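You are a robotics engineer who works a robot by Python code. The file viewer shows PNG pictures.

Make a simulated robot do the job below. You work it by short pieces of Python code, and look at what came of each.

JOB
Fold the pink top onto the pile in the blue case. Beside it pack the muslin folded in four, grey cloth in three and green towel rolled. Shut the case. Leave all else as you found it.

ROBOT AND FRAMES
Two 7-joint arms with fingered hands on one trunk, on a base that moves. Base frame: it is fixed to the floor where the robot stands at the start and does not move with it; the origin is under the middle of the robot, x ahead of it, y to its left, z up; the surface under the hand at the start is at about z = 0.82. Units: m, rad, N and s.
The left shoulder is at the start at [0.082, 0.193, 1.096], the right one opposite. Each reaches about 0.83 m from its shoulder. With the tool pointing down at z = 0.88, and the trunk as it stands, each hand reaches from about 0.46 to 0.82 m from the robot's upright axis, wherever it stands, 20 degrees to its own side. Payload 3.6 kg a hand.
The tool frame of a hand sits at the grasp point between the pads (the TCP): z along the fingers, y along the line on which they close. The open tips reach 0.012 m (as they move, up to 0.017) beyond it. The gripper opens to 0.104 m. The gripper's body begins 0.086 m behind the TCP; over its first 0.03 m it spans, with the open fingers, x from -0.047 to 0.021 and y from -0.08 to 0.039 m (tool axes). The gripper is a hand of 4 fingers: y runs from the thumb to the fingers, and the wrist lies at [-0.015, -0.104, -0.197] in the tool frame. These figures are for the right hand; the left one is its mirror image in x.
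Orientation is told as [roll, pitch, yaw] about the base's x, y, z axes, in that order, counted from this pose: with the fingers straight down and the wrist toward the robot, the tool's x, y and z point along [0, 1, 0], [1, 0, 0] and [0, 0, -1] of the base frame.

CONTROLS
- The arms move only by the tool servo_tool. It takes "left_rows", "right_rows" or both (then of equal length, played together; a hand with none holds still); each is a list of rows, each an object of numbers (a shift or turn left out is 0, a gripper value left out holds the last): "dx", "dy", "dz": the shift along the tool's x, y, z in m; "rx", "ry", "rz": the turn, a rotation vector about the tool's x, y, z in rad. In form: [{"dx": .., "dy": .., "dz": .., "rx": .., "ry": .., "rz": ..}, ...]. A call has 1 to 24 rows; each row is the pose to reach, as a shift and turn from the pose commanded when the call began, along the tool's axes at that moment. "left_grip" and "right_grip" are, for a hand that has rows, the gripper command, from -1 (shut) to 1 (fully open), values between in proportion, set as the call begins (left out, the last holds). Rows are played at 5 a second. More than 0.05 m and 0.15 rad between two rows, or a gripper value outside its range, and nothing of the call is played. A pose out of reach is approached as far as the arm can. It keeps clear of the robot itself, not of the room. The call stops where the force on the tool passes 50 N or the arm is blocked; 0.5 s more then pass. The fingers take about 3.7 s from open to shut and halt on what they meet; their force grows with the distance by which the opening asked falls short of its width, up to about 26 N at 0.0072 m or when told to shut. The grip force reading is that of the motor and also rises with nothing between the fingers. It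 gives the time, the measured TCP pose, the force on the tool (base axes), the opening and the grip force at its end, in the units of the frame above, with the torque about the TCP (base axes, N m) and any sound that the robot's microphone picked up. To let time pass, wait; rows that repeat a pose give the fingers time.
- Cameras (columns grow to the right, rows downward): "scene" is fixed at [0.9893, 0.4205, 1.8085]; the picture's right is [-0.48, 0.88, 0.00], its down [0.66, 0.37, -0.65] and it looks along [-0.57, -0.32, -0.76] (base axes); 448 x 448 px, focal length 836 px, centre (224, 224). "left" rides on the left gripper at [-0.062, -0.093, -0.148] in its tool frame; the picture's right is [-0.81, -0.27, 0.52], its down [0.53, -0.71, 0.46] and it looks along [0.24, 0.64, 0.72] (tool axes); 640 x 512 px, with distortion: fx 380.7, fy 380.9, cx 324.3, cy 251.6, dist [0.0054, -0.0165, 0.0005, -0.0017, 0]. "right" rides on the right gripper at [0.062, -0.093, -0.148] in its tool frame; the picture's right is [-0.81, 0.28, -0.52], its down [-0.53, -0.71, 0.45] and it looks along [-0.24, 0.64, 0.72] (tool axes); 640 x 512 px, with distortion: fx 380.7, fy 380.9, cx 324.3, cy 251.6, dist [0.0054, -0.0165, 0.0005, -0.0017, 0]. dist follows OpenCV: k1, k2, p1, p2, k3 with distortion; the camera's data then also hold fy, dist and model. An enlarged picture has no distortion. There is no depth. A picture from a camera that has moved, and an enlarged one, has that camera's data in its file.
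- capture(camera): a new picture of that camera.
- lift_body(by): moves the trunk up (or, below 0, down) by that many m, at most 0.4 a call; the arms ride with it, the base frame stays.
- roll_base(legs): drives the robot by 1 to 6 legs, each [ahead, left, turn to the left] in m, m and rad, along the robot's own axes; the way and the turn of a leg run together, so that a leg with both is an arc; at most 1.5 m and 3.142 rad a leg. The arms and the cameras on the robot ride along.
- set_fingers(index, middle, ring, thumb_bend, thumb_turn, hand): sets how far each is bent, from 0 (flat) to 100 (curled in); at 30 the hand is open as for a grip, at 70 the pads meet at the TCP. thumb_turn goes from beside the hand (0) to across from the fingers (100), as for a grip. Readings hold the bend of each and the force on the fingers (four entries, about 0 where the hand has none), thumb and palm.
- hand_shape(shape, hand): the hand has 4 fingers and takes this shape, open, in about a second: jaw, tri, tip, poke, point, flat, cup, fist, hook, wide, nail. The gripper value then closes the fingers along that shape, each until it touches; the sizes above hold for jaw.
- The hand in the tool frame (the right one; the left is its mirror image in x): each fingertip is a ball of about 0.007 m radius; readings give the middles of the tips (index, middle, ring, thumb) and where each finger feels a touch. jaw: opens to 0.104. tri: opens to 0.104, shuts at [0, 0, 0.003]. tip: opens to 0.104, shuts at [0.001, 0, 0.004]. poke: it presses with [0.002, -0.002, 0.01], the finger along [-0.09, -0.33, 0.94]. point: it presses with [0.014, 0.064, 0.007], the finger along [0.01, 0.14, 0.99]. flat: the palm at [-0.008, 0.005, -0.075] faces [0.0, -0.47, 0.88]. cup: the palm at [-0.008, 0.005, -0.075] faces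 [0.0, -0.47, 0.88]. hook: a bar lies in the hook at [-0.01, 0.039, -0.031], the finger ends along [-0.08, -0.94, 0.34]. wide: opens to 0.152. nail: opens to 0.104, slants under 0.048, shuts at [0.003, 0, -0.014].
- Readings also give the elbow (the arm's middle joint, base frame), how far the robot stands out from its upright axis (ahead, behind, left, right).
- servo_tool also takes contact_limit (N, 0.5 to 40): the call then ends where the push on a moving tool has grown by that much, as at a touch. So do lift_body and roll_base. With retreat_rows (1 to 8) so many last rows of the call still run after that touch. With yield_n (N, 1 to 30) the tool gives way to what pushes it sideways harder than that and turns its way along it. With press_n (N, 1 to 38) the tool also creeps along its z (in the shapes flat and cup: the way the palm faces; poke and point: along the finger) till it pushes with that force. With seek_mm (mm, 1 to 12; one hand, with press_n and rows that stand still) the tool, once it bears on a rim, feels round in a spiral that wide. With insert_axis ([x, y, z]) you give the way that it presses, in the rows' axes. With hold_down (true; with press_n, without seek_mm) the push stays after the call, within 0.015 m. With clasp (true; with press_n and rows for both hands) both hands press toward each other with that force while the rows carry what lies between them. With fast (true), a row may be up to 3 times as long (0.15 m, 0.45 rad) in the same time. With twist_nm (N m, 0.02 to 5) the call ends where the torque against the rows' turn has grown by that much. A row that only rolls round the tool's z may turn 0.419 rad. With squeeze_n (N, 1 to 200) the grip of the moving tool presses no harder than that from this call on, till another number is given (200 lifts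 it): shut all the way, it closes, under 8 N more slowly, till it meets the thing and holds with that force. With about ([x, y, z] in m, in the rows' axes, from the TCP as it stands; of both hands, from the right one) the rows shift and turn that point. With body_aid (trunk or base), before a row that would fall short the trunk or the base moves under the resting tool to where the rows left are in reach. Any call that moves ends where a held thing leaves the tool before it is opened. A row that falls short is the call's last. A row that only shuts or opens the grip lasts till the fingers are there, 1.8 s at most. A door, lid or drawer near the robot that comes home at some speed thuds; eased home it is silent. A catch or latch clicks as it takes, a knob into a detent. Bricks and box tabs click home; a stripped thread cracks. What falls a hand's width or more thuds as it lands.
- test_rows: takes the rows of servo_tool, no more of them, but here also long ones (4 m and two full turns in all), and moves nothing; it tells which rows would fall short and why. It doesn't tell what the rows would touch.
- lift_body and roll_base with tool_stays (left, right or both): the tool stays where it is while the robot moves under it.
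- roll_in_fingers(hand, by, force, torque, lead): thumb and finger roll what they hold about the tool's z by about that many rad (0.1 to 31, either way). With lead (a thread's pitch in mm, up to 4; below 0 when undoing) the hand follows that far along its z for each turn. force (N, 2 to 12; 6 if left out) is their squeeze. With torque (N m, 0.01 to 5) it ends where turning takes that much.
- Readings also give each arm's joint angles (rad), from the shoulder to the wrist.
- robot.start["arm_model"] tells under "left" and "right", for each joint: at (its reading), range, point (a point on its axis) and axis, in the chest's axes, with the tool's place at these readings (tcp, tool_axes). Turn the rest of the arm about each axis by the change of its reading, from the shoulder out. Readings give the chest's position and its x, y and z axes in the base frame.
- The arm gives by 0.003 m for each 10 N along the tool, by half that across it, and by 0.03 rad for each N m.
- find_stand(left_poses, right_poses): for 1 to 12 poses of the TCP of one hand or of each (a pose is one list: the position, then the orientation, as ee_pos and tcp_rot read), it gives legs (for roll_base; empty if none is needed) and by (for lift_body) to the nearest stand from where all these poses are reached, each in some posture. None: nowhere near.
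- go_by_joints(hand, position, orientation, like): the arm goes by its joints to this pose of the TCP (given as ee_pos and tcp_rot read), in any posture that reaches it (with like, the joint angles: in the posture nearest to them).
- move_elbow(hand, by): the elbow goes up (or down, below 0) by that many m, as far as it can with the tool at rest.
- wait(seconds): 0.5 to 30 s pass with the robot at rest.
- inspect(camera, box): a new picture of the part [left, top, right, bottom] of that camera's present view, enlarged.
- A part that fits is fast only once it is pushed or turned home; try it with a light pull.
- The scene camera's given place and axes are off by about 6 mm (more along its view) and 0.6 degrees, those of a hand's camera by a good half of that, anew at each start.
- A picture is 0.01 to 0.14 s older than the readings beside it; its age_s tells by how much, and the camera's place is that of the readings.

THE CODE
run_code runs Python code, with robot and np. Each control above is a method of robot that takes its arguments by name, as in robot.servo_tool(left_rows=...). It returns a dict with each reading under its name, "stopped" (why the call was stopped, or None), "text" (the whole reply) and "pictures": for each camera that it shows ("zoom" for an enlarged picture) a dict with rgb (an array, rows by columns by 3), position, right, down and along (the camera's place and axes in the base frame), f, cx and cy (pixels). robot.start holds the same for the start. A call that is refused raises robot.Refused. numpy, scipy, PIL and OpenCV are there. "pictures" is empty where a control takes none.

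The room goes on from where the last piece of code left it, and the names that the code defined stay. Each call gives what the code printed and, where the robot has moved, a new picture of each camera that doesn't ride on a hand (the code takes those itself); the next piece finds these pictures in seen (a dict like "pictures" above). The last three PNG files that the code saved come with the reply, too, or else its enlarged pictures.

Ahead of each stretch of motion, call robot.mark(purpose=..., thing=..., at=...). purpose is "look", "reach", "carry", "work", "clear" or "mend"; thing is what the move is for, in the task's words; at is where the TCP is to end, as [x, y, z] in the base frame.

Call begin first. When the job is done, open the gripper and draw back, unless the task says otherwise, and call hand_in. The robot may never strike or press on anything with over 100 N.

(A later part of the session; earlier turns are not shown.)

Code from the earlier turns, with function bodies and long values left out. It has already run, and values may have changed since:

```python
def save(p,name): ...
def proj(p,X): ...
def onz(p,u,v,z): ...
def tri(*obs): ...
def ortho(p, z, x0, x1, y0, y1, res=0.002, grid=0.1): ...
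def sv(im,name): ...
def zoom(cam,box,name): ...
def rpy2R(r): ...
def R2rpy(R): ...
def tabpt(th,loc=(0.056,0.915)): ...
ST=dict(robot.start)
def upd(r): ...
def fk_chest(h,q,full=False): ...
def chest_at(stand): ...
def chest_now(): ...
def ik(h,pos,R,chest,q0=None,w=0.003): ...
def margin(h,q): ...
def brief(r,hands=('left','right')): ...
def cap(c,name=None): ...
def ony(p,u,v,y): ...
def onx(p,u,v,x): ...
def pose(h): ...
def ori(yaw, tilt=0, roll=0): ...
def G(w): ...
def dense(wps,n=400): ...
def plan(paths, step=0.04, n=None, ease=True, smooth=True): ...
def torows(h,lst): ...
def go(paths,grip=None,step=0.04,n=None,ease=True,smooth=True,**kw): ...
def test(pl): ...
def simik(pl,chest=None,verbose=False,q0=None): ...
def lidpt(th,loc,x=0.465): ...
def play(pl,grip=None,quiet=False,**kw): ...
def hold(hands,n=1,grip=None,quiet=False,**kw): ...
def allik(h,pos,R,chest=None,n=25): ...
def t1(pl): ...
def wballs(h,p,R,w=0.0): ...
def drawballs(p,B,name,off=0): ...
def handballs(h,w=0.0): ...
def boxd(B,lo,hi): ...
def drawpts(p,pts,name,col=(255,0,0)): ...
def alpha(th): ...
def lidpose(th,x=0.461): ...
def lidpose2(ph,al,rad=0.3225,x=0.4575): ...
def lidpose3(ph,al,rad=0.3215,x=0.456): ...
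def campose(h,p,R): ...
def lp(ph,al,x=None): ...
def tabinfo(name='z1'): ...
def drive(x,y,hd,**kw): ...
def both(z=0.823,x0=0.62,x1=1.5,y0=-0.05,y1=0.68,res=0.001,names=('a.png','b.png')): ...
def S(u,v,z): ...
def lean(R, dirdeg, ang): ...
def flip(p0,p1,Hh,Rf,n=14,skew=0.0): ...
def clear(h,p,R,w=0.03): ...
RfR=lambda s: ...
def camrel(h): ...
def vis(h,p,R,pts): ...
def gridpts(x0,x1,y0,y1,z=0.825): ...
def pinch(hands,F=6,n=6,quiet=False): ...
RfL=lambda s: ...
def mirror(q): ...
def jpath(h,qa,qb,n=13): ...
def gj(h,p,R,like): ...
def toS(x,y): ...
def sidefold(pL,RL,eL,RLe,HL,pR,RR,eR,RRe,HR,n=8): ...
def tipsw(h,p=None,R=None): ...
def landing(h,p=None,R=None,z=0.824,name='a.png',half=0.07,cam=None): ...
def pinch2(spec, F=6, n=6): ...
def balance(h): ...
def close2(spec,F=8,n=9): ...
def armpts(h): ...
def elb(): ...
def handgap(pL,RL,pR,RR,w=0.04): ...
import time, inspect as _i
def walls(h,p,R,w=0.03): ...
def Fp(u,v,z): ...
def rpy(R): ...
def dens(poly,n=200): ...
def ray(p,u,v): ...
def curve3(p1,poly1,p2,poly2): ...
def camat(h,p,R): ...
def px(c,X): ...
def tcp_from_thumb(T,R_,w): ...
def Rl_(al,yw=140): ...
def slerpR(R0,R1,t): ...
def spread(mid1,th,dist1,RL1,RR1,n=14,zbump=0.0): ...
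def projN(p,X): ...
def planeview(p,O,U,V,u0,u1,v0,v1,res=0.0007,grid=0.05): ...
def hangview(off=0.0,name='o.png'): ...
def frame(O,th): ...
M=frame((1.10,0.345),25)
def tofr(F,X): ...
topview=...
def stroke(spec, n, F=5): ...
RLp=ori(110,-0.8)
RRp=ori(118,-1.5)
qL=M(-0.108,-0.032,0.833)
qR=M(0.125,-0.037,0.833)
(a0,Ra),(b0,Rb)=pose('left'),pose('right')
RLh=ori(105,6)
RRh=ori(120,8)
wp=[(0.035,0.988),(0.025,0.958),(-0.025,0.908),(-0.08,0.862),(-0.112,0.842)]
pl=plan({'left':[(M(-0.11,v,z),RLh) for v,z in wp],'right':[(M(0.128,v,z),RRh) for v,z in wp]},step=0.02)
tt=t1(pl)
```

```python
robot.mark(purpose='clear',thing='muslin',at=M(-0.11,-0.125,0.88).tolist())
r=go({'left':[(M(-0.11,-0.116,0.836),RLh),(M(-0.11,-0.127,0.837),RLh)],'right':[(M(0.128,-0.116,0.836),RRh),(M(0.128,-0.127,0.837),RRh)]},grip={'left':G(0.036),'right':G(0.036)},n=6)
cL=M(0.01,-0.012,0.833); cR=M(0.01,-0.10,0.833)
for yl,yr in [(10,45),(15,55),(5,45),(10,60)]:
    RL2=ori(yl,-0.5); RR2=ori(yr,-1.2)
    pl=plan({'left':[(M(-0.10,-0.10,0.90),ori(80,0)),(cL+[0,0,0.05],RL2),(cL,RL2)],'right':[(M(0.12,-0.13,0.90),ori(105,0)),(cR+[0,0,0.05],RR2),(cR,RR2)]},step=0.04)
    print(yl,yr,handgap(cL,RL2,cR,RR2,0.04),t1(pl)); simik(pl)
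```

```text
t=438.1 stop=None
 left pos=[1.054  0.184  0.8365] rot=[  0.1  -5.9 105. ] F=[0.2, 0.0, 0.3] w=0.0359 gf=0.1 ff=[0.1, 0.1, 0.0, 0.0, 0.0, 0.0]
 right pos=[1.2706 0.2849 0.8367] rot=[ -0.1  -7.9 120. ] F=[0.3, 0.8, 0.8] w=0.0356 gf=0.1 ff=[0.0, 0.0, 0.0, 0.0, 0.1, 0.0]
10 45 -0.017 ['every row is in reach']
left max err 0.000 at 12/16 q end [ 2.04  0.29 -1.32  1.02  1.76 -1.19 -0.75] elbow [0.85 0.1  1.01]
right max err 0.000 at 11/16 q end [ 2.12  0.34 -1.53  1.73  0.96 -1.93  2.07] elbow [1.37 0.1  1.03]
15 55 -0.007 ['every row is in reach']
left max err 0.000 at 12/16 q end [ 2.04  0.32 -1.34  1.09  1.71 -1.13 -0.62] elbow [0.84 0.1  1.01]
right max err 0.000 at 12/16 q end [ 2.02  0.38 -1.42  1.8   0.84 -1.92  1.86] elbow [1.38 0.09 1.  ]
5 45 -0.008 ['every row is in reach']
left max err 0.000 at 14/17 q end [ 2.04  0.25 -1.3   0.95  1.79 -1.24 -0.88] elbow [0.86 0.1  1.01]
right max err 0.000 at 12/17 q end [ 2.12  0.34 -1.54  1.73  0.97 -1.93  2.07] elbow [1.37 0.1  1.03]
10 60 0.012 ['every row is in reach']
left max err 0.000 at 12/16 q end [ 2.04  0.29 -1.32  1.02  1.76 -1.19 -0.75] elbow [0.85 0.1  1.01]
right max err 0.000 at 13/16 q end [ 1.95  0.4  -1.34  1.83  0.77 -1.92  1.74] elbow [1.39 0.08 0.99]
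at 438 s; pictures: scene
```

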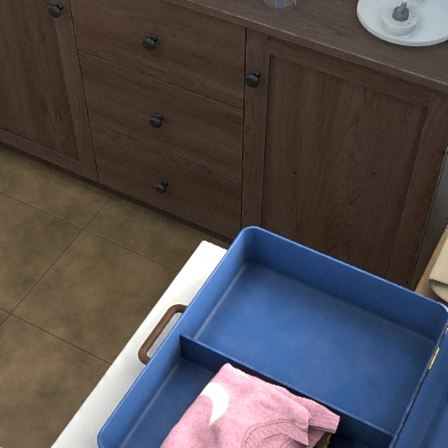

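```python
RL2=lean(ori(8,-0.5),8-90,5); RR2=lean(ori(53,-1.2),53+90,5)
print(handgap(cL,RL2,cR,RR2,0.04))
robot.mark(purpose='reach',thing='muslin',at=cL.tolist())
pl=plan({'left':[(M(-0.11,-0.13,0.87),RLh),(M(-0.09,-0.04,0.95),ori(55,-5))],'right':[(M(0.128,-0.13,0.87),RRh),(M(0.11,-0.13,0.95),ori(112,-5))]},step=0.04)
tt=t1(pl); print(tt)
if 'every' in tt[0]: r=play(pl,grip={'left':G(0.04),'right':G(0.04)}); elb()
pl_=cap('left','l'); pr_=cap('right','r'); topview(M,v0=-0.18,v1=0.12)
```

```text
0.021
['every row is in reach']
t=440.6 stop=None
 left pos=[1.0356 0.2709 0.95  ] rot=[-0.2  5.2 55. ] F=[0.0, -0.1, 0.2] w=0.0400 gf=0.0 ff=[0.0, 0.0, 0.0, 0.0, 0.0, 0.1]
 right pos=[1.2541 0.273  0.9499] rot=[  0.2   4.9 111.9] F=[0.7, 0.2, 0.7] w=0.0396 gf=0.1 ff=[0.0, 0.0, 0.2, 0.0, 0.0, 0.0]
elbows [0.738, 0.055, 1.088] [1.501, 0.026, 1.035]
at 441 s; pictures: scene, l.png, r.png, o.png
```

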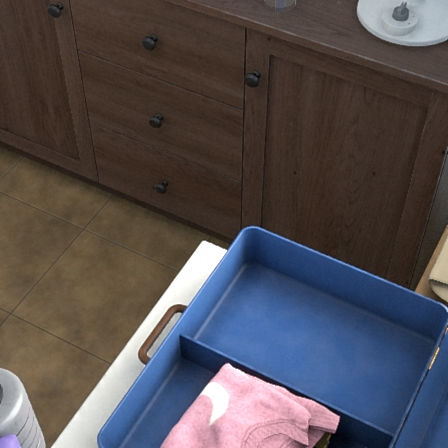

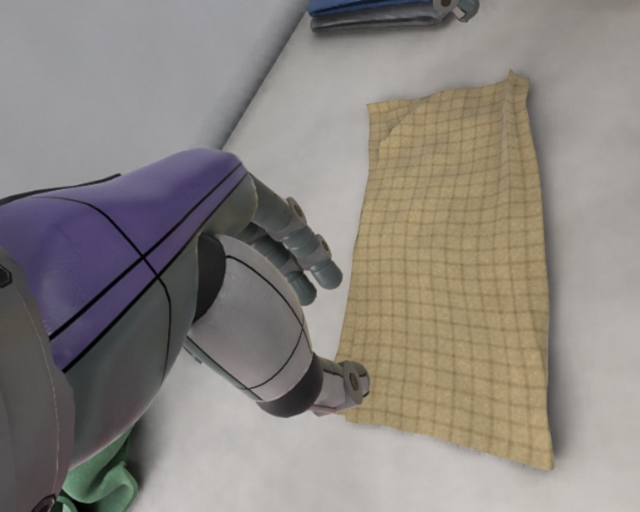

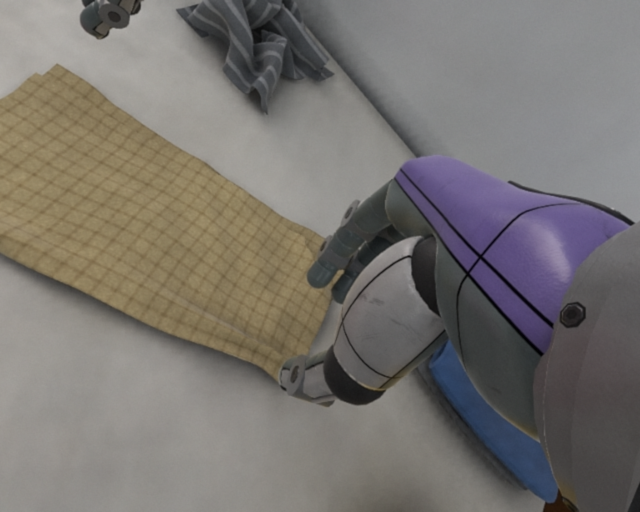

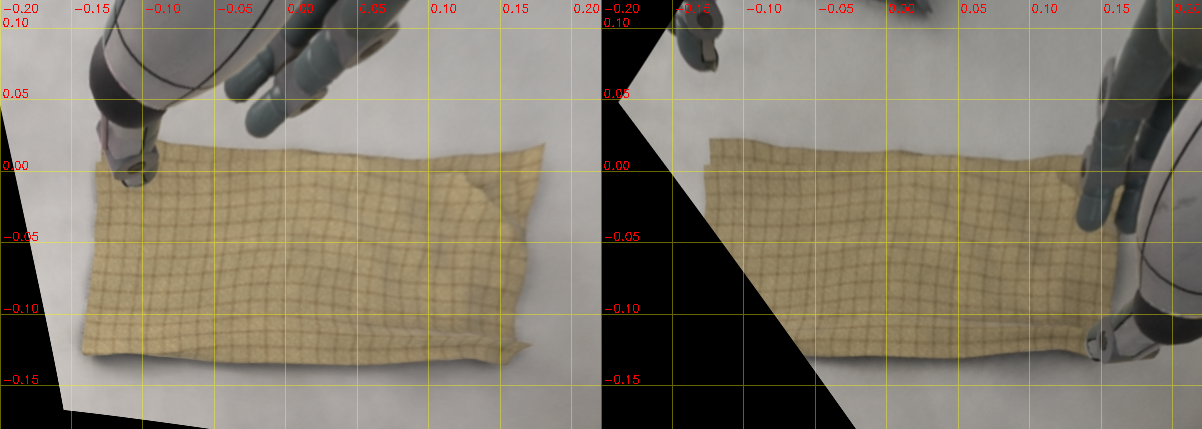

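```python
za=zoom('left',[350,70,460,158],'a'); zb=zoom('right',[250,200,370,296],'b'); zc=zoom('right',[0,45,100,125],'c')
```

```text
at 441 s; pictures: a.png, b.png, c.png
```

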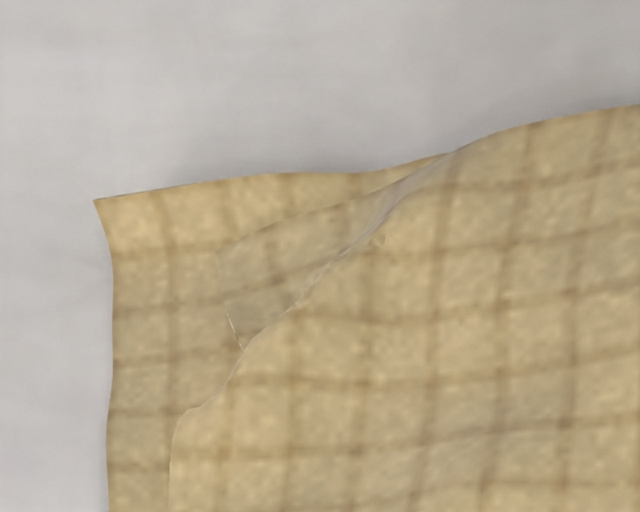

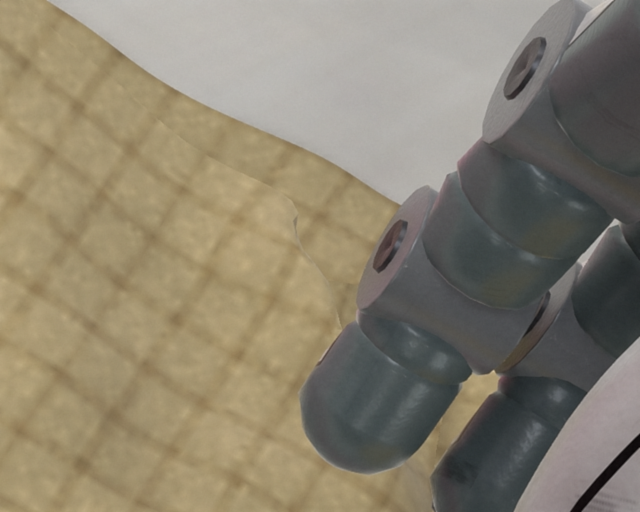

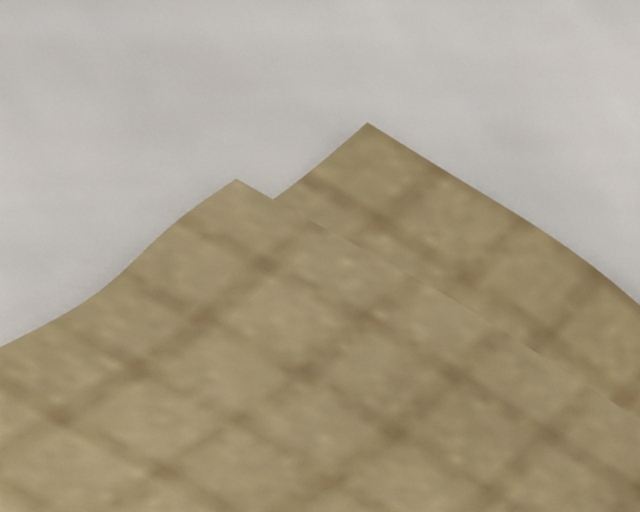

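```python
cL=M(0.019,-0.013,0.833); cR=M(0.009,-0.104,0.833)
pl=plan({'left':[(cL+[-0.01,0,0.05],RL2),(cL+[0,0,0.002],RL2)],'right':[(cR+[0.02,-0.005,0.05],RR2),(cR+[0,0,0.002],RR2)]},step=0.03)
tt=t1(pl); print(tt)
if 'every' in tt[0]:
    r=play(pl); elb()
    r=hold(['left','right'],3,press_n=8)
    for h in ['left','right']: print(h,balance(h),np.round(tipsw(h)[:,2],4))
pl_=cap('left','l'); pr_=cap('right','r')
```

```text
['every row is in reach']
t=444.0 stop=None
 left pos=[1.1227 0.3411 0.8357] rot=[-4.9  0.5  8. ] F=[0.1, 0.0, 0.2] w=0.0400 gf=0.1 ff=[0.0, 0.0, 0.0, 0.0, 0.0, 0.0]
 right pos=[1.1523 0.2547 0.8346] rot=[ 4.8  1.  53. ] F=[0.8, 0.1, 1.1] w=0.0396 gf=0.1 ff=[0.0, 0.1, 0.1, 0.1, 0.0, 0.0]
elbows [0.881, 0.103, 1.015] [1.398, 0.088, 1.049]
t=444.8 stop=None
 left pos=[1.1235 0.3409 0.8328] rot=[-4.6  0.1  8. ] F=[0.6, 1.7, 6.7] w=0.0405 gf=0.0 ff=[0.0, 0.1, 0.0, 0.1, 0.0, 0.0]
 right pos=[1.1528 0.2552 0.8329] rot=[ 4.9  0.7 53. ] F=[1.2, 0.8, 6.9] w=0.0400 gf=0.1 ff=[0.0, 0.0, 0.1, 0.0, 0.0, 0.1]
left (array([0.0054, 0.0138]), array([0.6, 1.7, 6.7]), array([ 0.05, -0.09, -0.02])) [0.8294 0.8285 0.8295 0.8298]
right (array([-0.007 ,  0.0047]), array([1.2, 0.8, 6.9]), array([ 0.  , -0.06,  0.04])) [0.829  0.8283 0.8301 0.8307]
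at 445 s; pictures: scene, l.png, r.png
```

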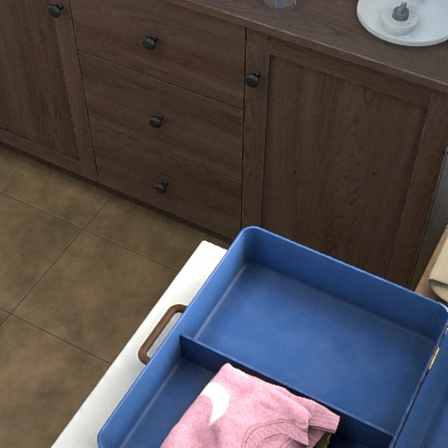

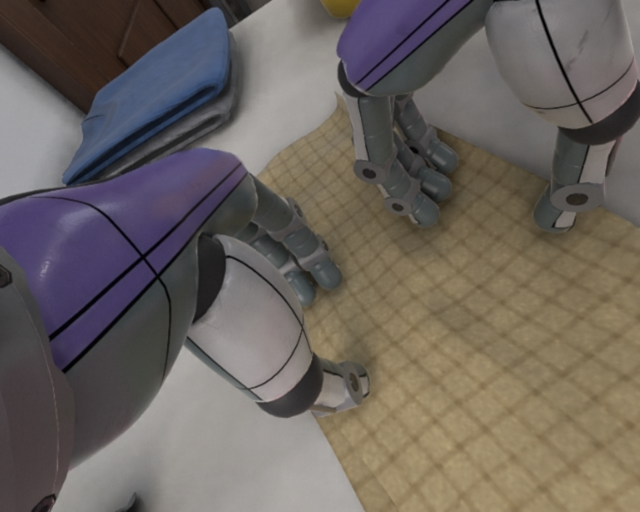

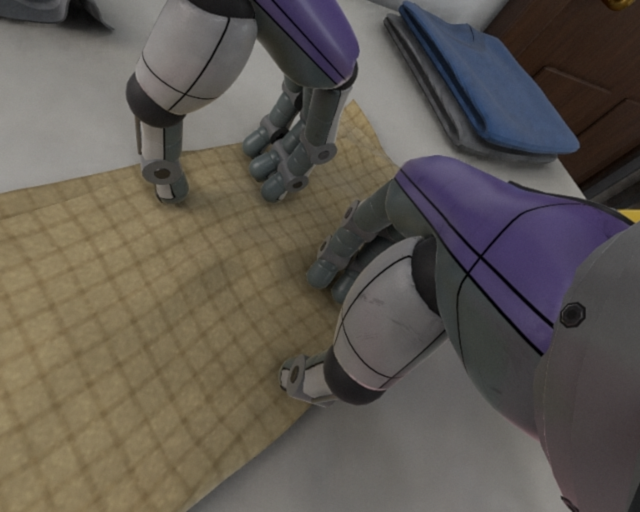

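```python
r=close2({'left':0.0,'right':0.0},F=8)
robot.mark(purpose='work',thing='muslin',at=(cL+[0,0,0.17]).tolist())
r=go({'left':[(cL+[0,0,0.04],RL2)],'right':[(cR+[0,0,0.04],RR2)]},n=2)
if min(ST['left_gripper_force'],ST['right_gripper_force'])>15:
    r=go({'left':[(cL+[0,0.001,0.18],RL2)],'right':[(cR+[0,-0.001,0.18],RR2)]},n=6)
    time.sleep(0.4)
elb(); pl_=cap('left','l'); pr_=cap('right','r'); hangview(0.0)
```

```text
t=449.1 stop=None
 left pos=[1.1245 0.3393 0.8326] rot=[-4.9  0.3  8. ] F=[1.8, -1.5, 9.2] w=0.0000 gf=26.2 ff=[0.1, 0.0, 0.0, 0.0, 0.0, 0.0]
 right pos=[1.1514 0.2557 0.8332] rot=[ 5.2  0.7 53.1] F=[-1.0, 3.2, 6.8] w=0.0000 gf=26.0 ff=[0.0, 0.0, 0.1, 0.1, 0.0, 0.1]
t=449.9 stop=None
 left pos=[1.1227 0.3411 0.8677] rot=[-5.   0.5  8. ] F=[1.6, -4.0, -0.3] w=0.0000 gf=26.1 ff=[0.0, 0.0, 0.0, 0.0, 0.0, 0.0]
 right pos=[1.1529 0.2552 0.8691] rot=[ 4.9  1.4 53. ] F=[-0.8, 4.8, 1.2] w=0.0000 gf=25.9 ff=[0.0, 0.0, 0.0, 0.0, 0.1, 0.1]
  !! left off by 0.005
  !! right off by 0.004
t=451.5 stop=None
 left pos=[1.1231 0.3423 1.0123] rot=[-5.1  0.5  7.9] F=[1.9, -5.6, -0.6] w=0.0000 gf=26.0 ff=[0.1, 0.1, 0.0, 0.0, 0.0, 0.0]
 right pos=[1.1512 0.2546 1.0126] rot=[ 5.   1.4 52.9] F=[-1.3, 6.5, 1.0] w=0.0000 gf=25.7 ff=[0.1, 0.0, 0.0, 0.0, 0.0, 0.0]
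elbows [0.933, 0.097, 1.121] [1.389, 0.064, 1.173]
at 452 s; pictures: scene, l.png, r.png, o.png
```

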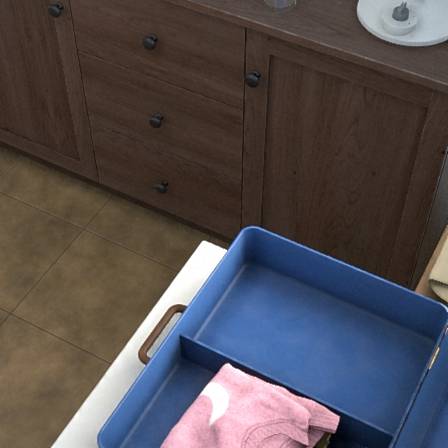

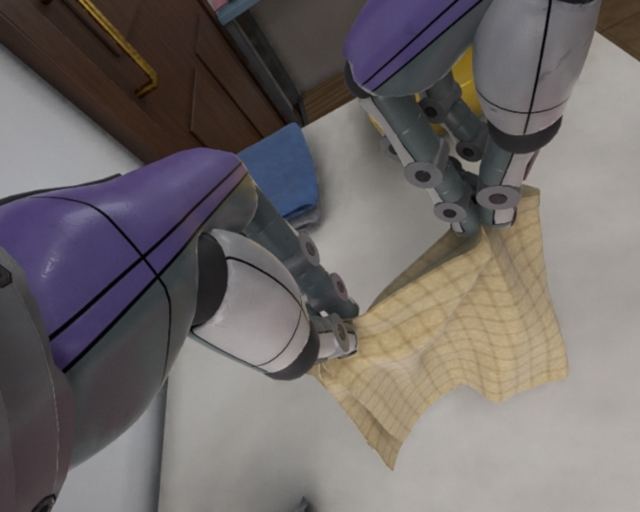

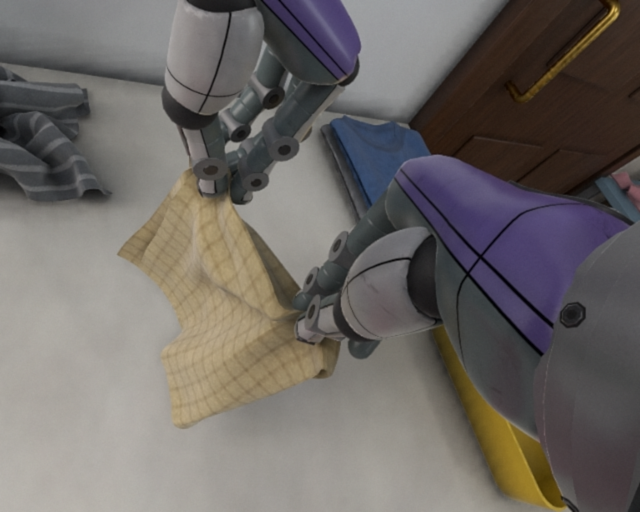

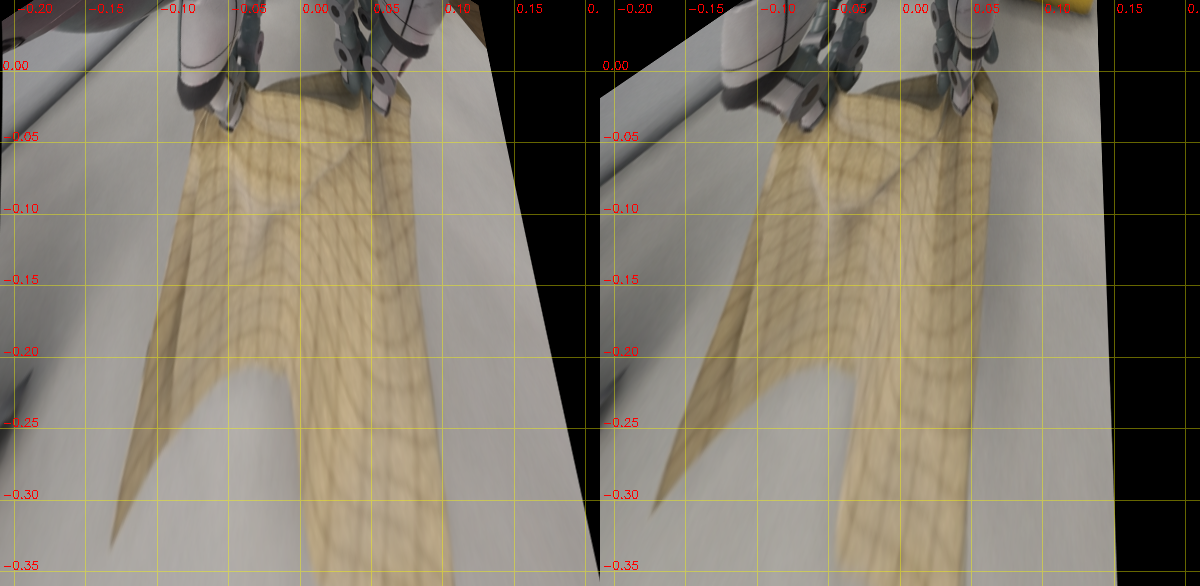

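```python
for tl in [10,20,30]:
    RLc=lean(ori(72,tl),-18,3); RRc=lean(ori(116,tl),206,3)
    print(tl,handgap(np.array([0.317,0.215,0.845]),RLc,np.array([0.403,0.215,0.845]),RRc,0.036),walls('left',[0.317,0.215,0.845],RLc,0.036),walls('right',[0.403,0.215,0.845],RRc,0.036))
    print('   ',walls('left',[0.317,0.35,0.985],RLc,0.0),walls('right',[0.403,0.35,0.985],RRc,0.0))
RLc=lean(ori(72,18),-18,3); RRc=lean(ori(116,18),206,3)
def turnpair(mid1,ang1,dist1,RL1,RR1,n):
    (a0,RL0),(b0,RR0)=pose('left'),pose('right'); m0=(a0+b0)/2; d0=b0-a0; L0=np.linalg.norm(d0[:2]); an0=np.arctan2(d0[1],d0[0])
    out={'left':[],'right':[]}
    for i in range(1,n+1):
        t=i/n; t=0.5*t+0.5*(0.5-0.5*np.cos(np.pi*t))
        an=an0+(np.radians(ang1)-an0)*t; L=L0+(dist1-L0)*min(1,3*t); m=m0+(np.array(mid1)-m0)*t
        dd=np.array([np.cos(an),np.sin(an),0])*L/2
        out['left'].append((m-dd,slerpR(RL0,RL1,t))); out['right'].append((m+dd,slerpR(RR0,RR1,t)))
    return out
pl=turnpair([1.06,0.27,1.10],0,0.087,RLc,RRc,12)
tt=t1(pl); print(tt)
if 'every' in tt[0]:
    robot.mark(purpose='carry',thing='muslin',at=[0.317,0.215,0.845])
    r=play(pl); elb()
pl_=cap('left','l'); pr_=cap('right','r')
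```

```text
10 0.024 {'L': 0.011, 'R': 0.298, 'F': 0.056, 'B': 0.101, 'D': 0.107, 'lid': 0.115} {'L': 0.104, 'R': 0.156, 'F': 0.056, 'B': 0.099, 'D': 0.019, 'lid': 0.113}
    {'L': 0.076, 'R': 0.32, 'F': 0.235, 'B': 0.069, 'D': 0.154, 'lid': 0.008} {'L': 0.142, 'R': 0.226, 'F': 0.234, 'B': 0.069, 'D': 0.097, 'lid': 0.005}
20 0.03 {'L': 0.008, 'R': 0.301, 'F': 0.033, 'B': 0.109, 'D': 0.11, 'lid': 0.122} {'L': 0.107, 'R': 0.132, 'F': 0.033, 'B': 0.106, 'D': 0.009, 'lid': 0.119}
    {'L': 0.077, 'R': 0.321, 'F': 0.204, 'B': 0.071, 'D': 0.155, 'lid': 0.016} {'L': 0.143, 'R': 0.227, 'F': 0.204, 'B': 0.071, 'D': 0.098, 'lid': 0.013}
30 0.036 {'L': 0.004, 'R': 0.303, 'F': 0.007, 'B': 0.116, 'D': 0.113, 'lid': 0.129} {'L': 0.111, 'R': 0.111, 'F': 0.007, 'B': 0.113, 'D': 0.002, 'lid': 0.126}
    {'L': 0.078, 'R': 0.322, 'F': 0.172, 'B': 0.07, 'D': 0.155, 'lid': 0.022} {'L': 0.144, 'R': 0.201, 'F': 0.173, 'B': 0.07, 'D': 0.098, 'lid': 0.019}
['every row is in reach']
t=456.0 stop=None
 left pos=[1.0157 0.2713 1.1015] rot=[ -3.1 -18.1  72.7] F=[0.7, 0.2, -0.3] w=0.0000 gf=26.4 ff=[0.1, 0.0, 0.0, 0.1, 0.1, 0.0]
 right pos=[1.104  0.2677 1.0998] rot=[  3.2 -17.8 115.3] F=[-0.6, 0.7, 1.1] w=0.0000 gf=26.2 ff=[0.0, 0.0, 0.0, 0.0, 0.0, 0.0]
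elbows [0.704, 0.017, 1.134] [1.451, 0.041, 1.157]
at 456 s; pictures: scene, l.png, r.png
```

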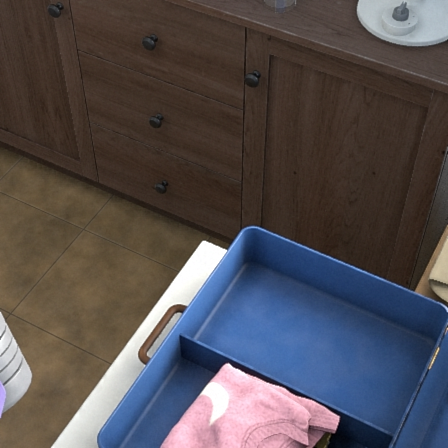

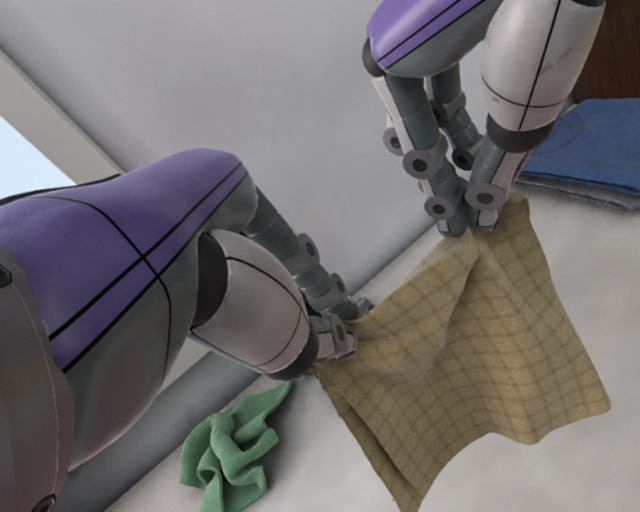

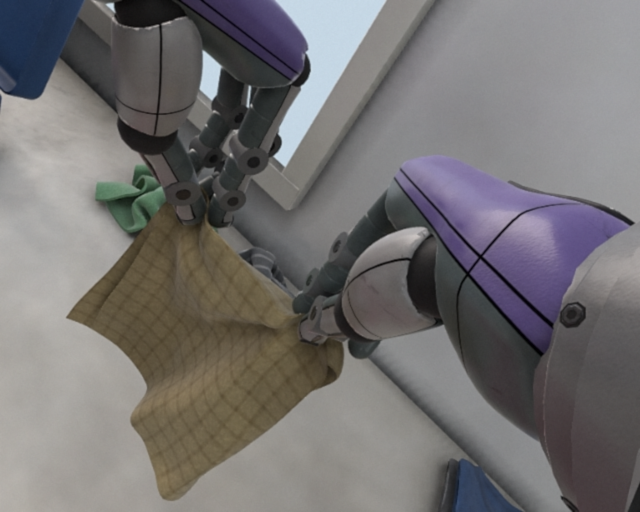

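```python
print(tri((pl_,608,408),(pr_,170,499)), tri((pl_,407,515),(pr_,67,318)), tri((pl_,535,442),(pr_,131,418)))
r=drive(0.405,-0.31,90); elb()
pl_=cap('left','l'); pr_=cap('right','r')
print(pose('left')[0],pose('right')[0])
```

```text
(array([1.1077, 0.2276, 0.959 ]), [array([-5.2, -5.4]), array([-5.8,  4.8])]) (array([0.9766, 0.2489, 0.9666]), [array([1.6, 2.2]), array([ 2. , -1.3])]) (array([1.0606, 0.2295, 0.9815]), [array([-3.5, -4.3]), array([-4.3,  3.1])])
base [0.4237, -0.3151, 1.573] None {}
elbows [0.029, -0.002, 1.134] [0.775, 0.0241, 1.157]
[0.3387 0.2536 1.1012] [0.427  0.251  1.0996]
at 464 s; pictures: scene, l.png, r.png
```

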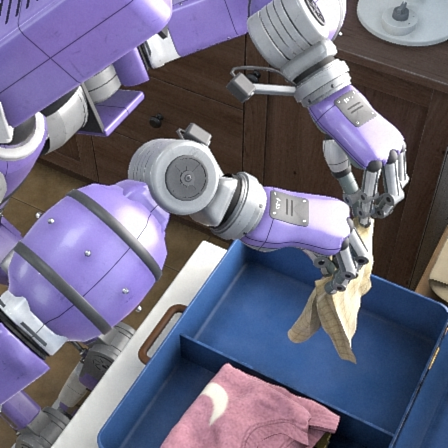

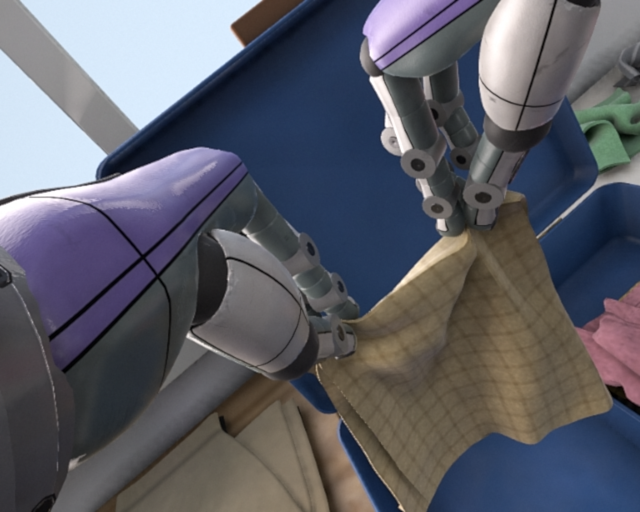

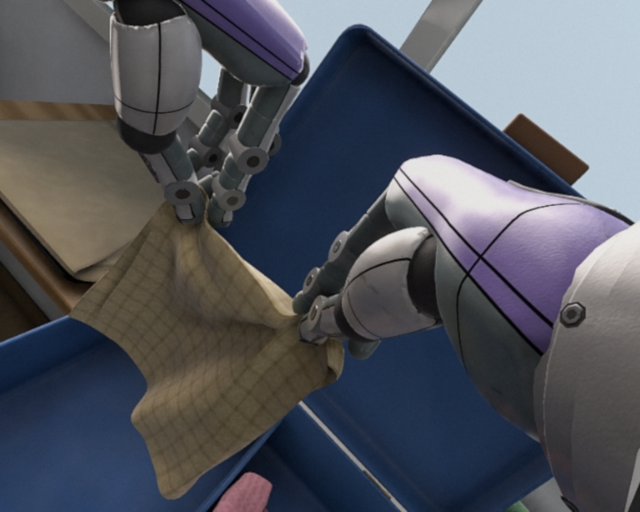

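```python
print('left rim outer',[np.round(onz(pr_,u,v,0.904),3) for u,v in [(0,343),(68,316)]],[np.round(onz(pl_,u,v,0.904),3) for u,v in [(345,455),(380,510)]])
print('divider',[np.round(onz(pr_,u,v,0.877),3) for u,v in [(198,508),(278,422)]])
print('hinge',[np.round(onz(pr_,u,v,0.905),3) for u,v in [(305,405),(400,508)]],[np.round(onz(pl_,u,v,0.905),3) for u,v in [(545,233),(580,200)]])
print('lid TL',tri((pl_,98,172),(pr_,357,25)),'tab L',tri((pl_,231,27),(pr_,521,113)))
sc=cap('scene'); ps=zoom('scene',[270,160,420,370],'s')
```

```text
left rim outer [array([0.266, 0.213, 0.904]), array([0.266, 0.262, 0.904])] [array([0.265, 0.337, 0.904]), array([0.27 , 0.279, 0.904])]
divider [array([0.451, 0.259, 0.877]), array([0.453, 0.367, 0.877])]
hinge [array([0.461, 0.382, 0.905]), array([0.59 , 0.382, 0.905])] [array([0.563, 0.377, 0.905]), array([0.617, 0.38 , 0.905])]
lid TL (array([0.2794, 0.4189, 1.202 ]), [array([3.8, 3.3]), array([ 2.2, -4. ])]) tab L (array([0.4198, 0.4334, 1.2226]), [array([2.2, 3. ]), array([ 2.5, -2.9])])
at 465 s; pictures: s.png
```

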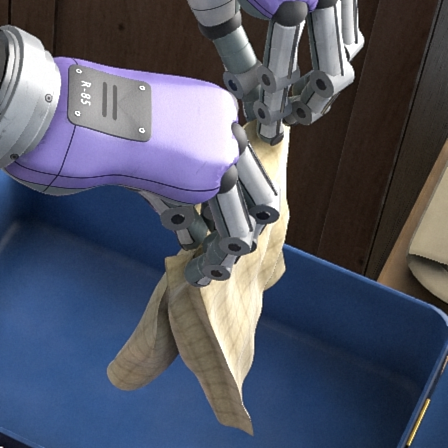

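```python
xl,xr=0.319,0.406
def Rp(tl): return lean(ori(72,tl),-18,3), lean(ori(116,tl),206,3)
wp=[(0.07,1.09,8),(0.022,1.05,0),(0.03,1.0,0),(0.10,0.975,0),(0.17,0.93,0),(0.215,0.885,0),(0.25,0.85,0)]
for dy in [0.07,0.10]:
    pl=plan({'left':[(np.array([xl,y+dy,z]),Rp(t)[0]) for y,z,t in wp],'right':[(np.array([xr,y+dy,z]),Rp(t)[1]) for y,z,t in wp]},step=0.035)
    print(dy,t1(pl))
for y,z,t in wp: print(y,z,walls('left',[xl,y,z],Rp(t)[0],0.0),walls('right',[xr,y,z],Rp(t)[1],0.0))
```

```text
0.07 ["left hand would fall short: row 5 (row 5: the arm would meet the robot's body; short by 0.028 m and 0.052 rad; another posture of the arm reaches the last pose; with body_aid the robot looks for a place from which the rows are in reach)"]
0.1 ['every row is in reach']
0.07 1.09 {'L': 0.179, 'R': 0.358, 'F': 0.173, 'B': 0.33, 'D': 0.231, 'lid': 0.301} {'L': 0.217, 'R': 0.277, 'F': 0.173, 'B': 0.328, 'D': 0.198, 'lid': 0.298}
0.022 1.05 {'L': 0.142, 'R': 0.342, 'F': 0.138, 'B': 0.345, 'D': 0.202, 'lid': 0.336} {'L': 0.19, 'R': 0.254, 'F': 0.137, 'B': 0.343, 'D': 0.161, 'lid': 0.333}
0.03 1.0 {'L': 0.093, 'R': 0.322, 'F': 0.087, 'B': 0.315, 'D': 0.165, 'lid': 0.319} {'L': 0.156, 'R': 0.23, 'F': 0.087, 'B': 0.313, 'D': 0.112, 'lid': 0.317}
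0.1 0.975 {'L': 0.067, 'R': 0.313, 'F': 0.06, 'B': 0.241, 'D': 0.146, 'lid': 0.246} {'L': 0.14, 'R': 0.22, 'F': 0.06, 'B': 0.239, 'D': 0.085, 'lid': 0.243}
0.17 0.93 {'L': 0.03, 'R': 0.302, 'F': 0.074, 'B': 0.16, 'D': 0.125, 'lid': 0.169} {'L': 0.121, 'R': 0.211, 'F': 0.075, 'B': 0.157, 'D': 0.044, 'lid': 0.167}
0.215 0.885 {'L': 0.023, 'R': 0.297, 'F': 0.099, 'B': 0.105, 'D': 0.11, 'lid': 0.117} {'L': 0.109, 'R': 0.194, 'F': 0.101, 'B': 0.103, 'D': 0.019, 'lid': 0.115}
0.25 0.85 {'L': 0.015, 'R': 0.297, 'F': 0.096, 'B': 0.07, 'D': 0.106, 'lid': 0.084} {'L': 0.108, 'R': 0.176, 'F': 0.095, 'B': 0.067, 'D': 0.019, 'lid': 0.082}
at 465 s; pictures: scene
```

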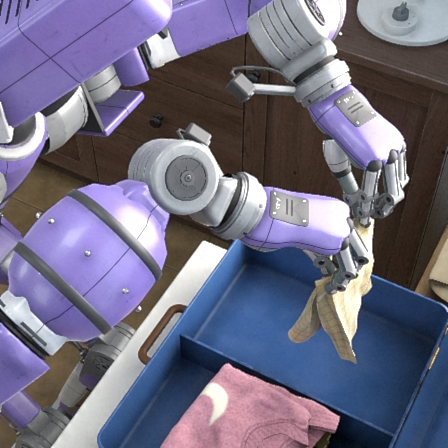

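```python
robot.mark(purpose='carry',thing='muslin',at=[xl,0.25,0.85])
r=drive(0.4237,-0.425,90)
xl,xr=0.322,0.409
wp=[(0.07,1.09,8),(0.022,1.05,0),(0.03,1.0,0),(0.10,0.975,0),(0.17,0.93,0),(0.215,0.885,0),(0.25,0.852,0)]
pl=plan({'left':[(np.array([xl,y,z]),Rp(t)[0]) for y,z,t in wp],'right':[(np.array([xr,y,z]),Rp(t)[1]) for y,z,t in wp]},step=0.025)
tt=t1(pl); print(tt,len(pl['left']))
if 'every' in tt[0]: r=play(pl); elb()
pl_=cap('left','l'); pr_=cap('right','r')
```

```text
base [0.4256, -0.4224, 1.572] None {}
['every row is in reach'] 20
t=470.9 stop=None
 left pos=[0.3225 0.25   0.8514] rot=[-3.1  0.  71.8] F=[1.7, -0.2, 0.2] w=0.0000 gf=25.4 ff=[0.0, 0.1, 0.1, 0.0, 0.0, 0.0]
 right pos=[0.4087 0.2501 0.8516] rot=[  3.    0.1 116. ] F=[-0.9, 0.2, 1.1] w=0.0000 gf=25.9 ff=[0.0, 0.1, 0.1, 0.0, 0.0, 0.0]
elbows [0.075, -0.059, 1.035] [0.693, -0.026, 1.051]
at 471 s; pictures: scene, l.png, r.png
```

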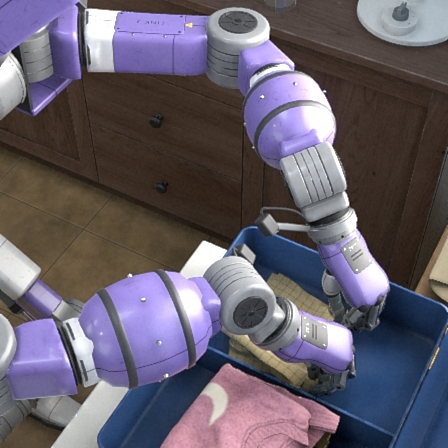

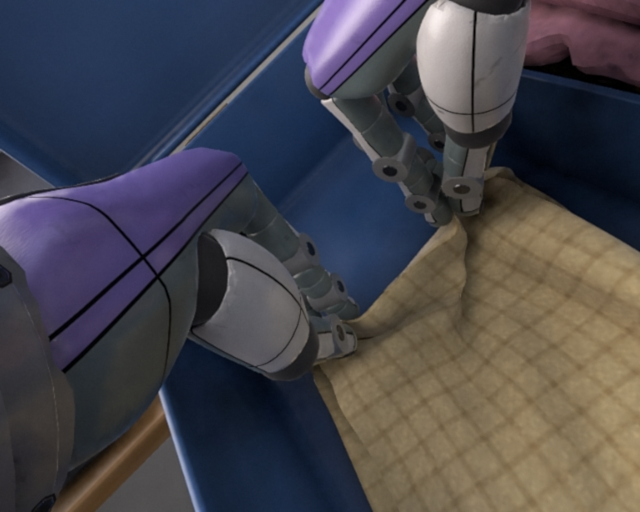

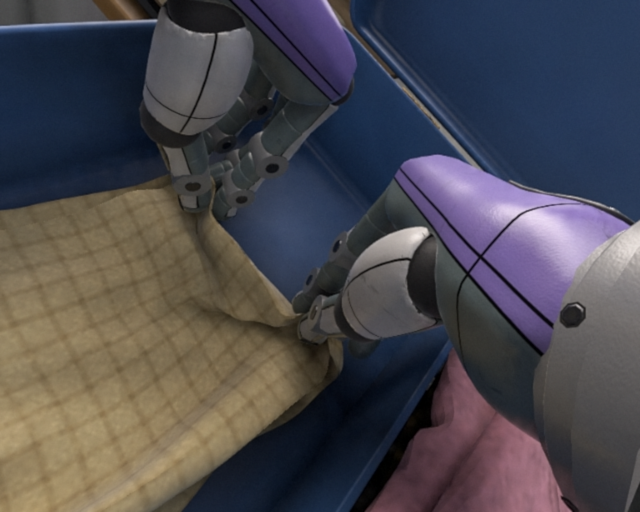

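```python
RLc,RRc=Rp(0)
r=go({'left':[(np.array([xl,0.262,0.845]),RLc)],'right':[(np.array([xr,0.262,0.845]),RRc)]},n=2)
robot.mark(purpose='clear',thing='muslin',at=[xl,0.2,1.0])
r=go({'left':[(np.array([xl+0.004,0.276,0.848]),RLc)],'right':[(np.array([xr-0.004,0.276,0.848]),RRc)]},grip={'left':G(0.03),'right':G(0.03)},n=5)
pl=plan({'left':[(np.array([xl+0.004,0.285,0.88]),RLc),(np.array([xl-0.01,0.25,0.95]),ori(66,0)),(np.array([xl-0.03,0.17,1.0]),ori(60,-2))],'right':[(np.array([xr-0.004,0.285,0.88]),RRc),(np.array([xr+0.01,0.25,0.95]),ori(118,0)),(np.array([xr+0.06,0.17,1.0]),ori(120,-2))]},step=0.035)
tt=t1(pl); print(tt,len(pl['left']))
if 'every' in tt[0]: r=play(pl); elb()
pl_=cap('left','l'); pr_=cap('right','r')
```

```text
t=471.8 stop=None
 left pos=[0.3225 0.2619 0.8457] rot=[-3.1 -0.2 72.3] F=[1.7, -0.8, 1.1] w=0.0000 gf=25.7 ff=[0.0, 0.1, 0.0, 0.1, 0.0, 0.1]
 right pos=[0.409  0.2615 0.8459] rot=[  3.   -0.1 116. ] F=[-1.5, -0.3, 2.0] w=0.0000 gf=26.5 ff=[0.1, 0.1, 0.0, 0.0, 0.1, 0.1]
t=473.1 stop=None
 left pos=[0.3252 0.2761 0.8477] rot=[-3.1  0.  71.8] F=[-0.6, -0.2, -0.2] w=0.0308 gf=0.1 ff=[0.0, 0.0, 0.1, 0.0, 0.1, 0.0]
 right pos=[0.4061 0.2768 0.8468] rot=[  2.9   0.1 115.9] F=[0.6, 0.2, 0.9] w=0.0299 gf=0.0 ff=[0.0, 0.0, 0.0, 0.1, 0.1, 0.0]
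['every row is in reach'] 8
t=475.3 stop=None
 left pos=[0.293  0.1703 0.9998] rot=[ 0.3  2.2 60.1] F=[-0.1, 0.0, 0.0] w=0.0308 gf=0.1 ff=[0.0, 0.0, 0.0, 0.0, 0.1, 0.0]
 right pos=[0.4685 0.1698 1.    ] rot=[  0.1   1.8 120. ] F=[0.7, 0.2, 0.8] w=0.0299 gf=0.1 ff=[0.0, 0.1, 0.0, 0.0, 0.0, 0.0]
elbows [0.033, -0.093, 1.104] [0.763, -0.064, 1.128]
at 475 s; pictures: scene, l.png, r.png
```

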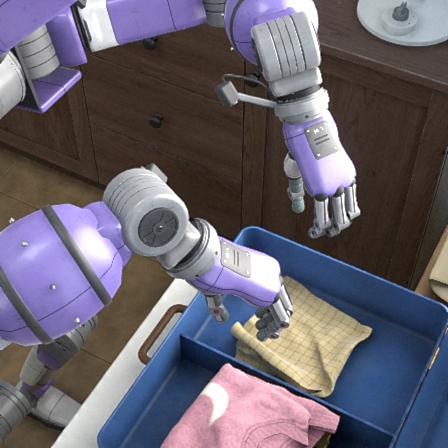

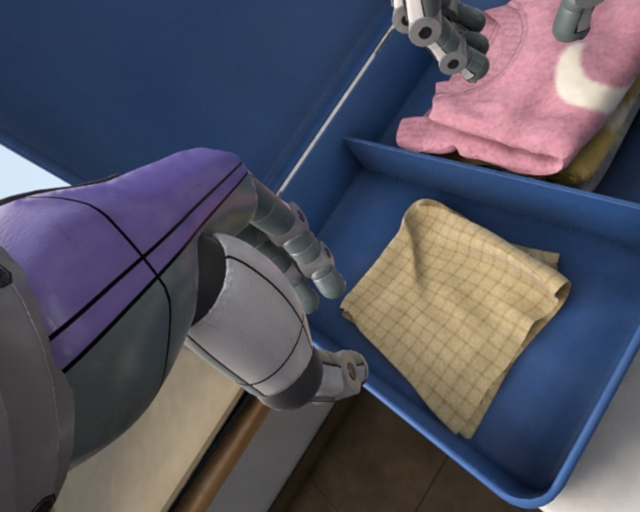

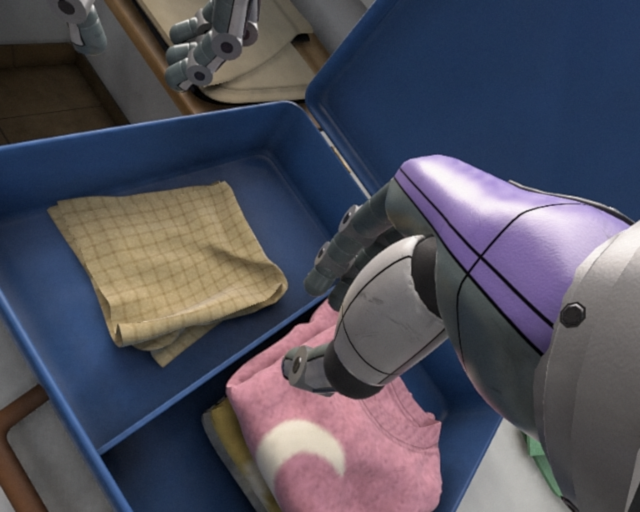

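```python
W0=frame((0,0),0)
topview(W0,u0=0.25,u1=0.48,v0=0.07,v1=0.33,z=0.832,res=0.0004)
za=zoom('right',[30,160,310,384],'a'); zb=zoom('left',[320,180,600,450],'b')
```

```text
at 475 s; pictures: o.png, a.png, b.png
```

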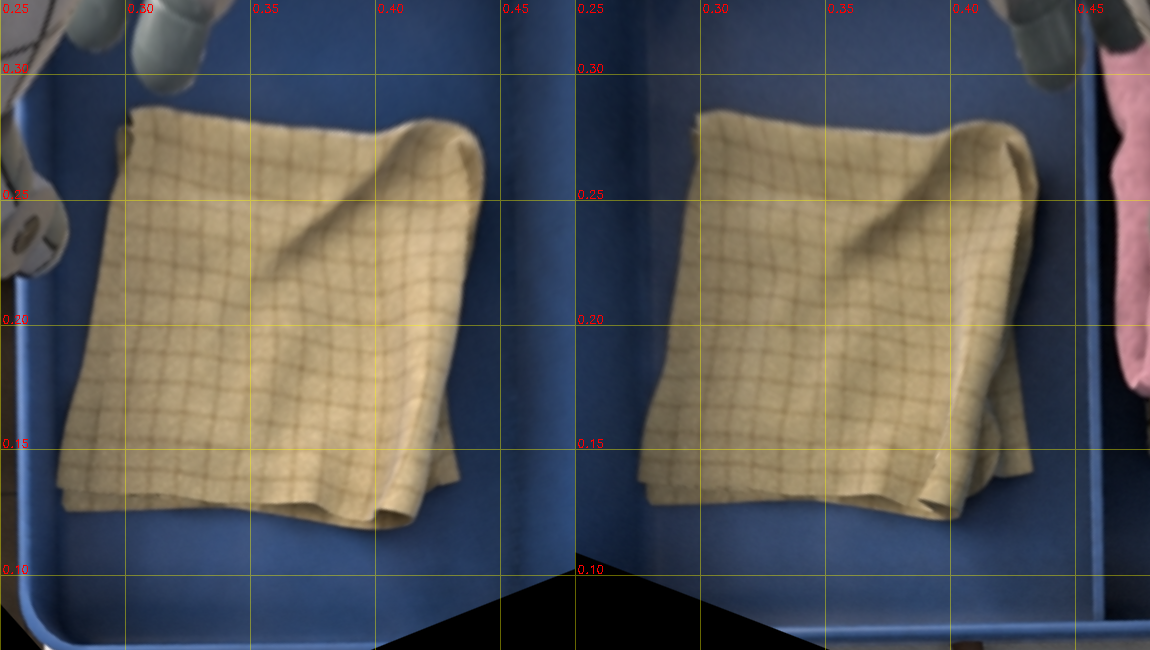

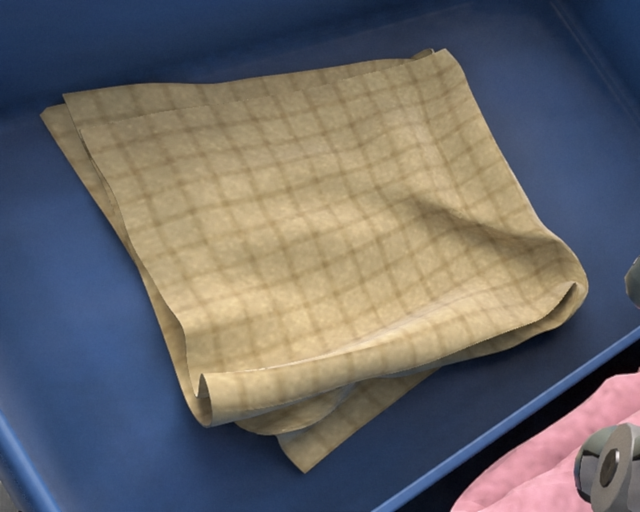

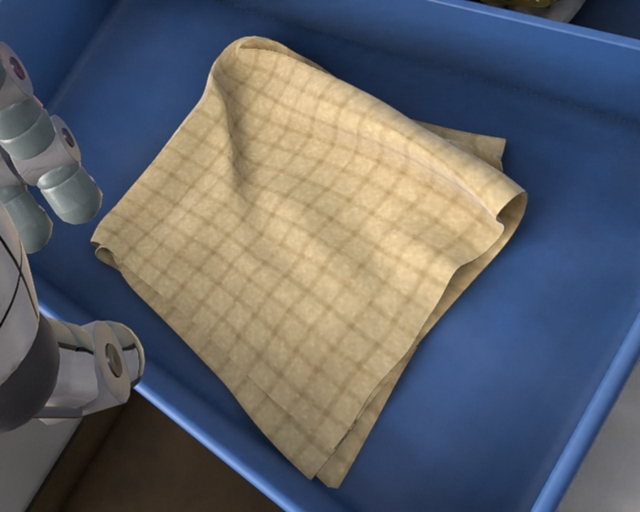

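```python
robot.mark(purpose='reach',thing='grey cloth',at=[0.92,0.44,0.94])
r=upd(robot.roll_base(legs=[[0.03,-0.35,0.0],[0.165,-0.245,0.0]])); print(ST['robot x, y, heading'],r['stopped']); elb()
print(pose('left')[0],pose('right')[0])
pl=plan({'left':[(np.array([0.885,0.46,0.94]),ori(55,0))],'right':[(np.array([1.135,0.46,0.94]),ori(125,0))]},step=0.04)
tt=t1(pl); print(tt,len(pl['left']))
if 'every' in tt[0]: r=play(pl,grip={'left':G(0.038),'right':G(0.038)}); elb()
pl_=cap('left','l'); pr_=cap('right','r')
```

```text
[1.0036, -0.2405, 1.571] None
elbows [0.613, 0.089, 1.104] [1.343, 0.119, 1.128]
[0.8721 0.3525 0.9999] [1.0479 0.3524 1.    ]
['every row is in reach'] 5
t=483.5 stop=None
 left pos=[0.8852 0.4601 0.94  ] rot=[ 0.  -0.1 54.8] F=[-0.2, 0.0, 0.2] w=0.0372 gf=0.1 ff=[0.0, 0.1, 0.1, 0.0, 0.1, 0.1]
 right pos=[1.1349 0.4598 0.9403] rot=[ -0.1   0.  125.1] F=[0.7, 0.5, 0.6] w=0.0367 gf=0.1 ff=[0.0, 0.1, 0.0, 0.0, 0.0, 0.1]
elbows [0.678, 0.135, 1.074] [1.338, 0.131, 1.082]
at 484 s; pictures: scene, l.png, r.png
```

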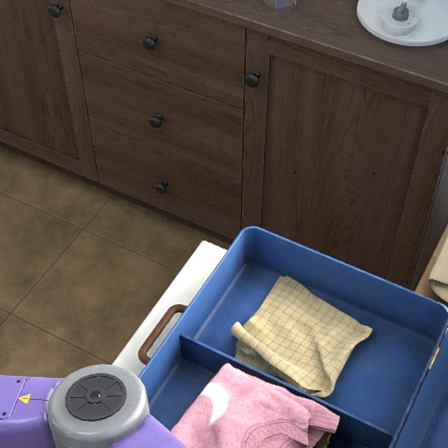

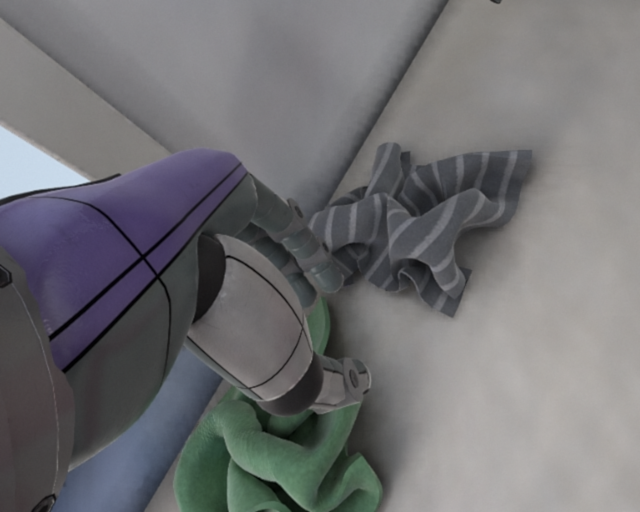

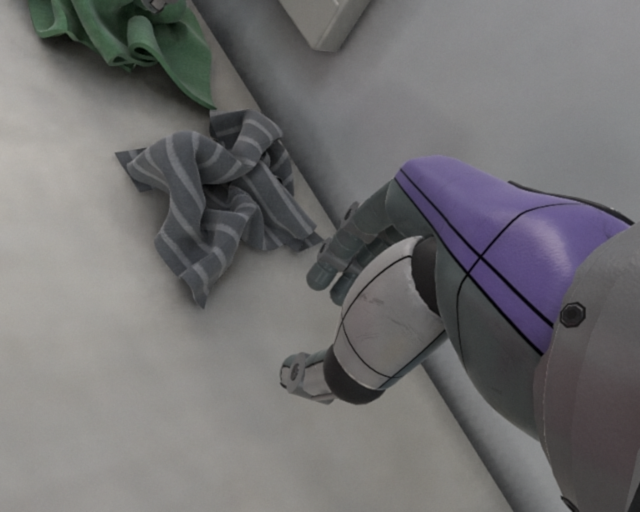

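```python
zl=zoom('left',[300,130,550,330],'a'); zr=zoom('right',[90,100,350,320],'b')
```

```text
at 484 s; pictures: a.png, b.png
```

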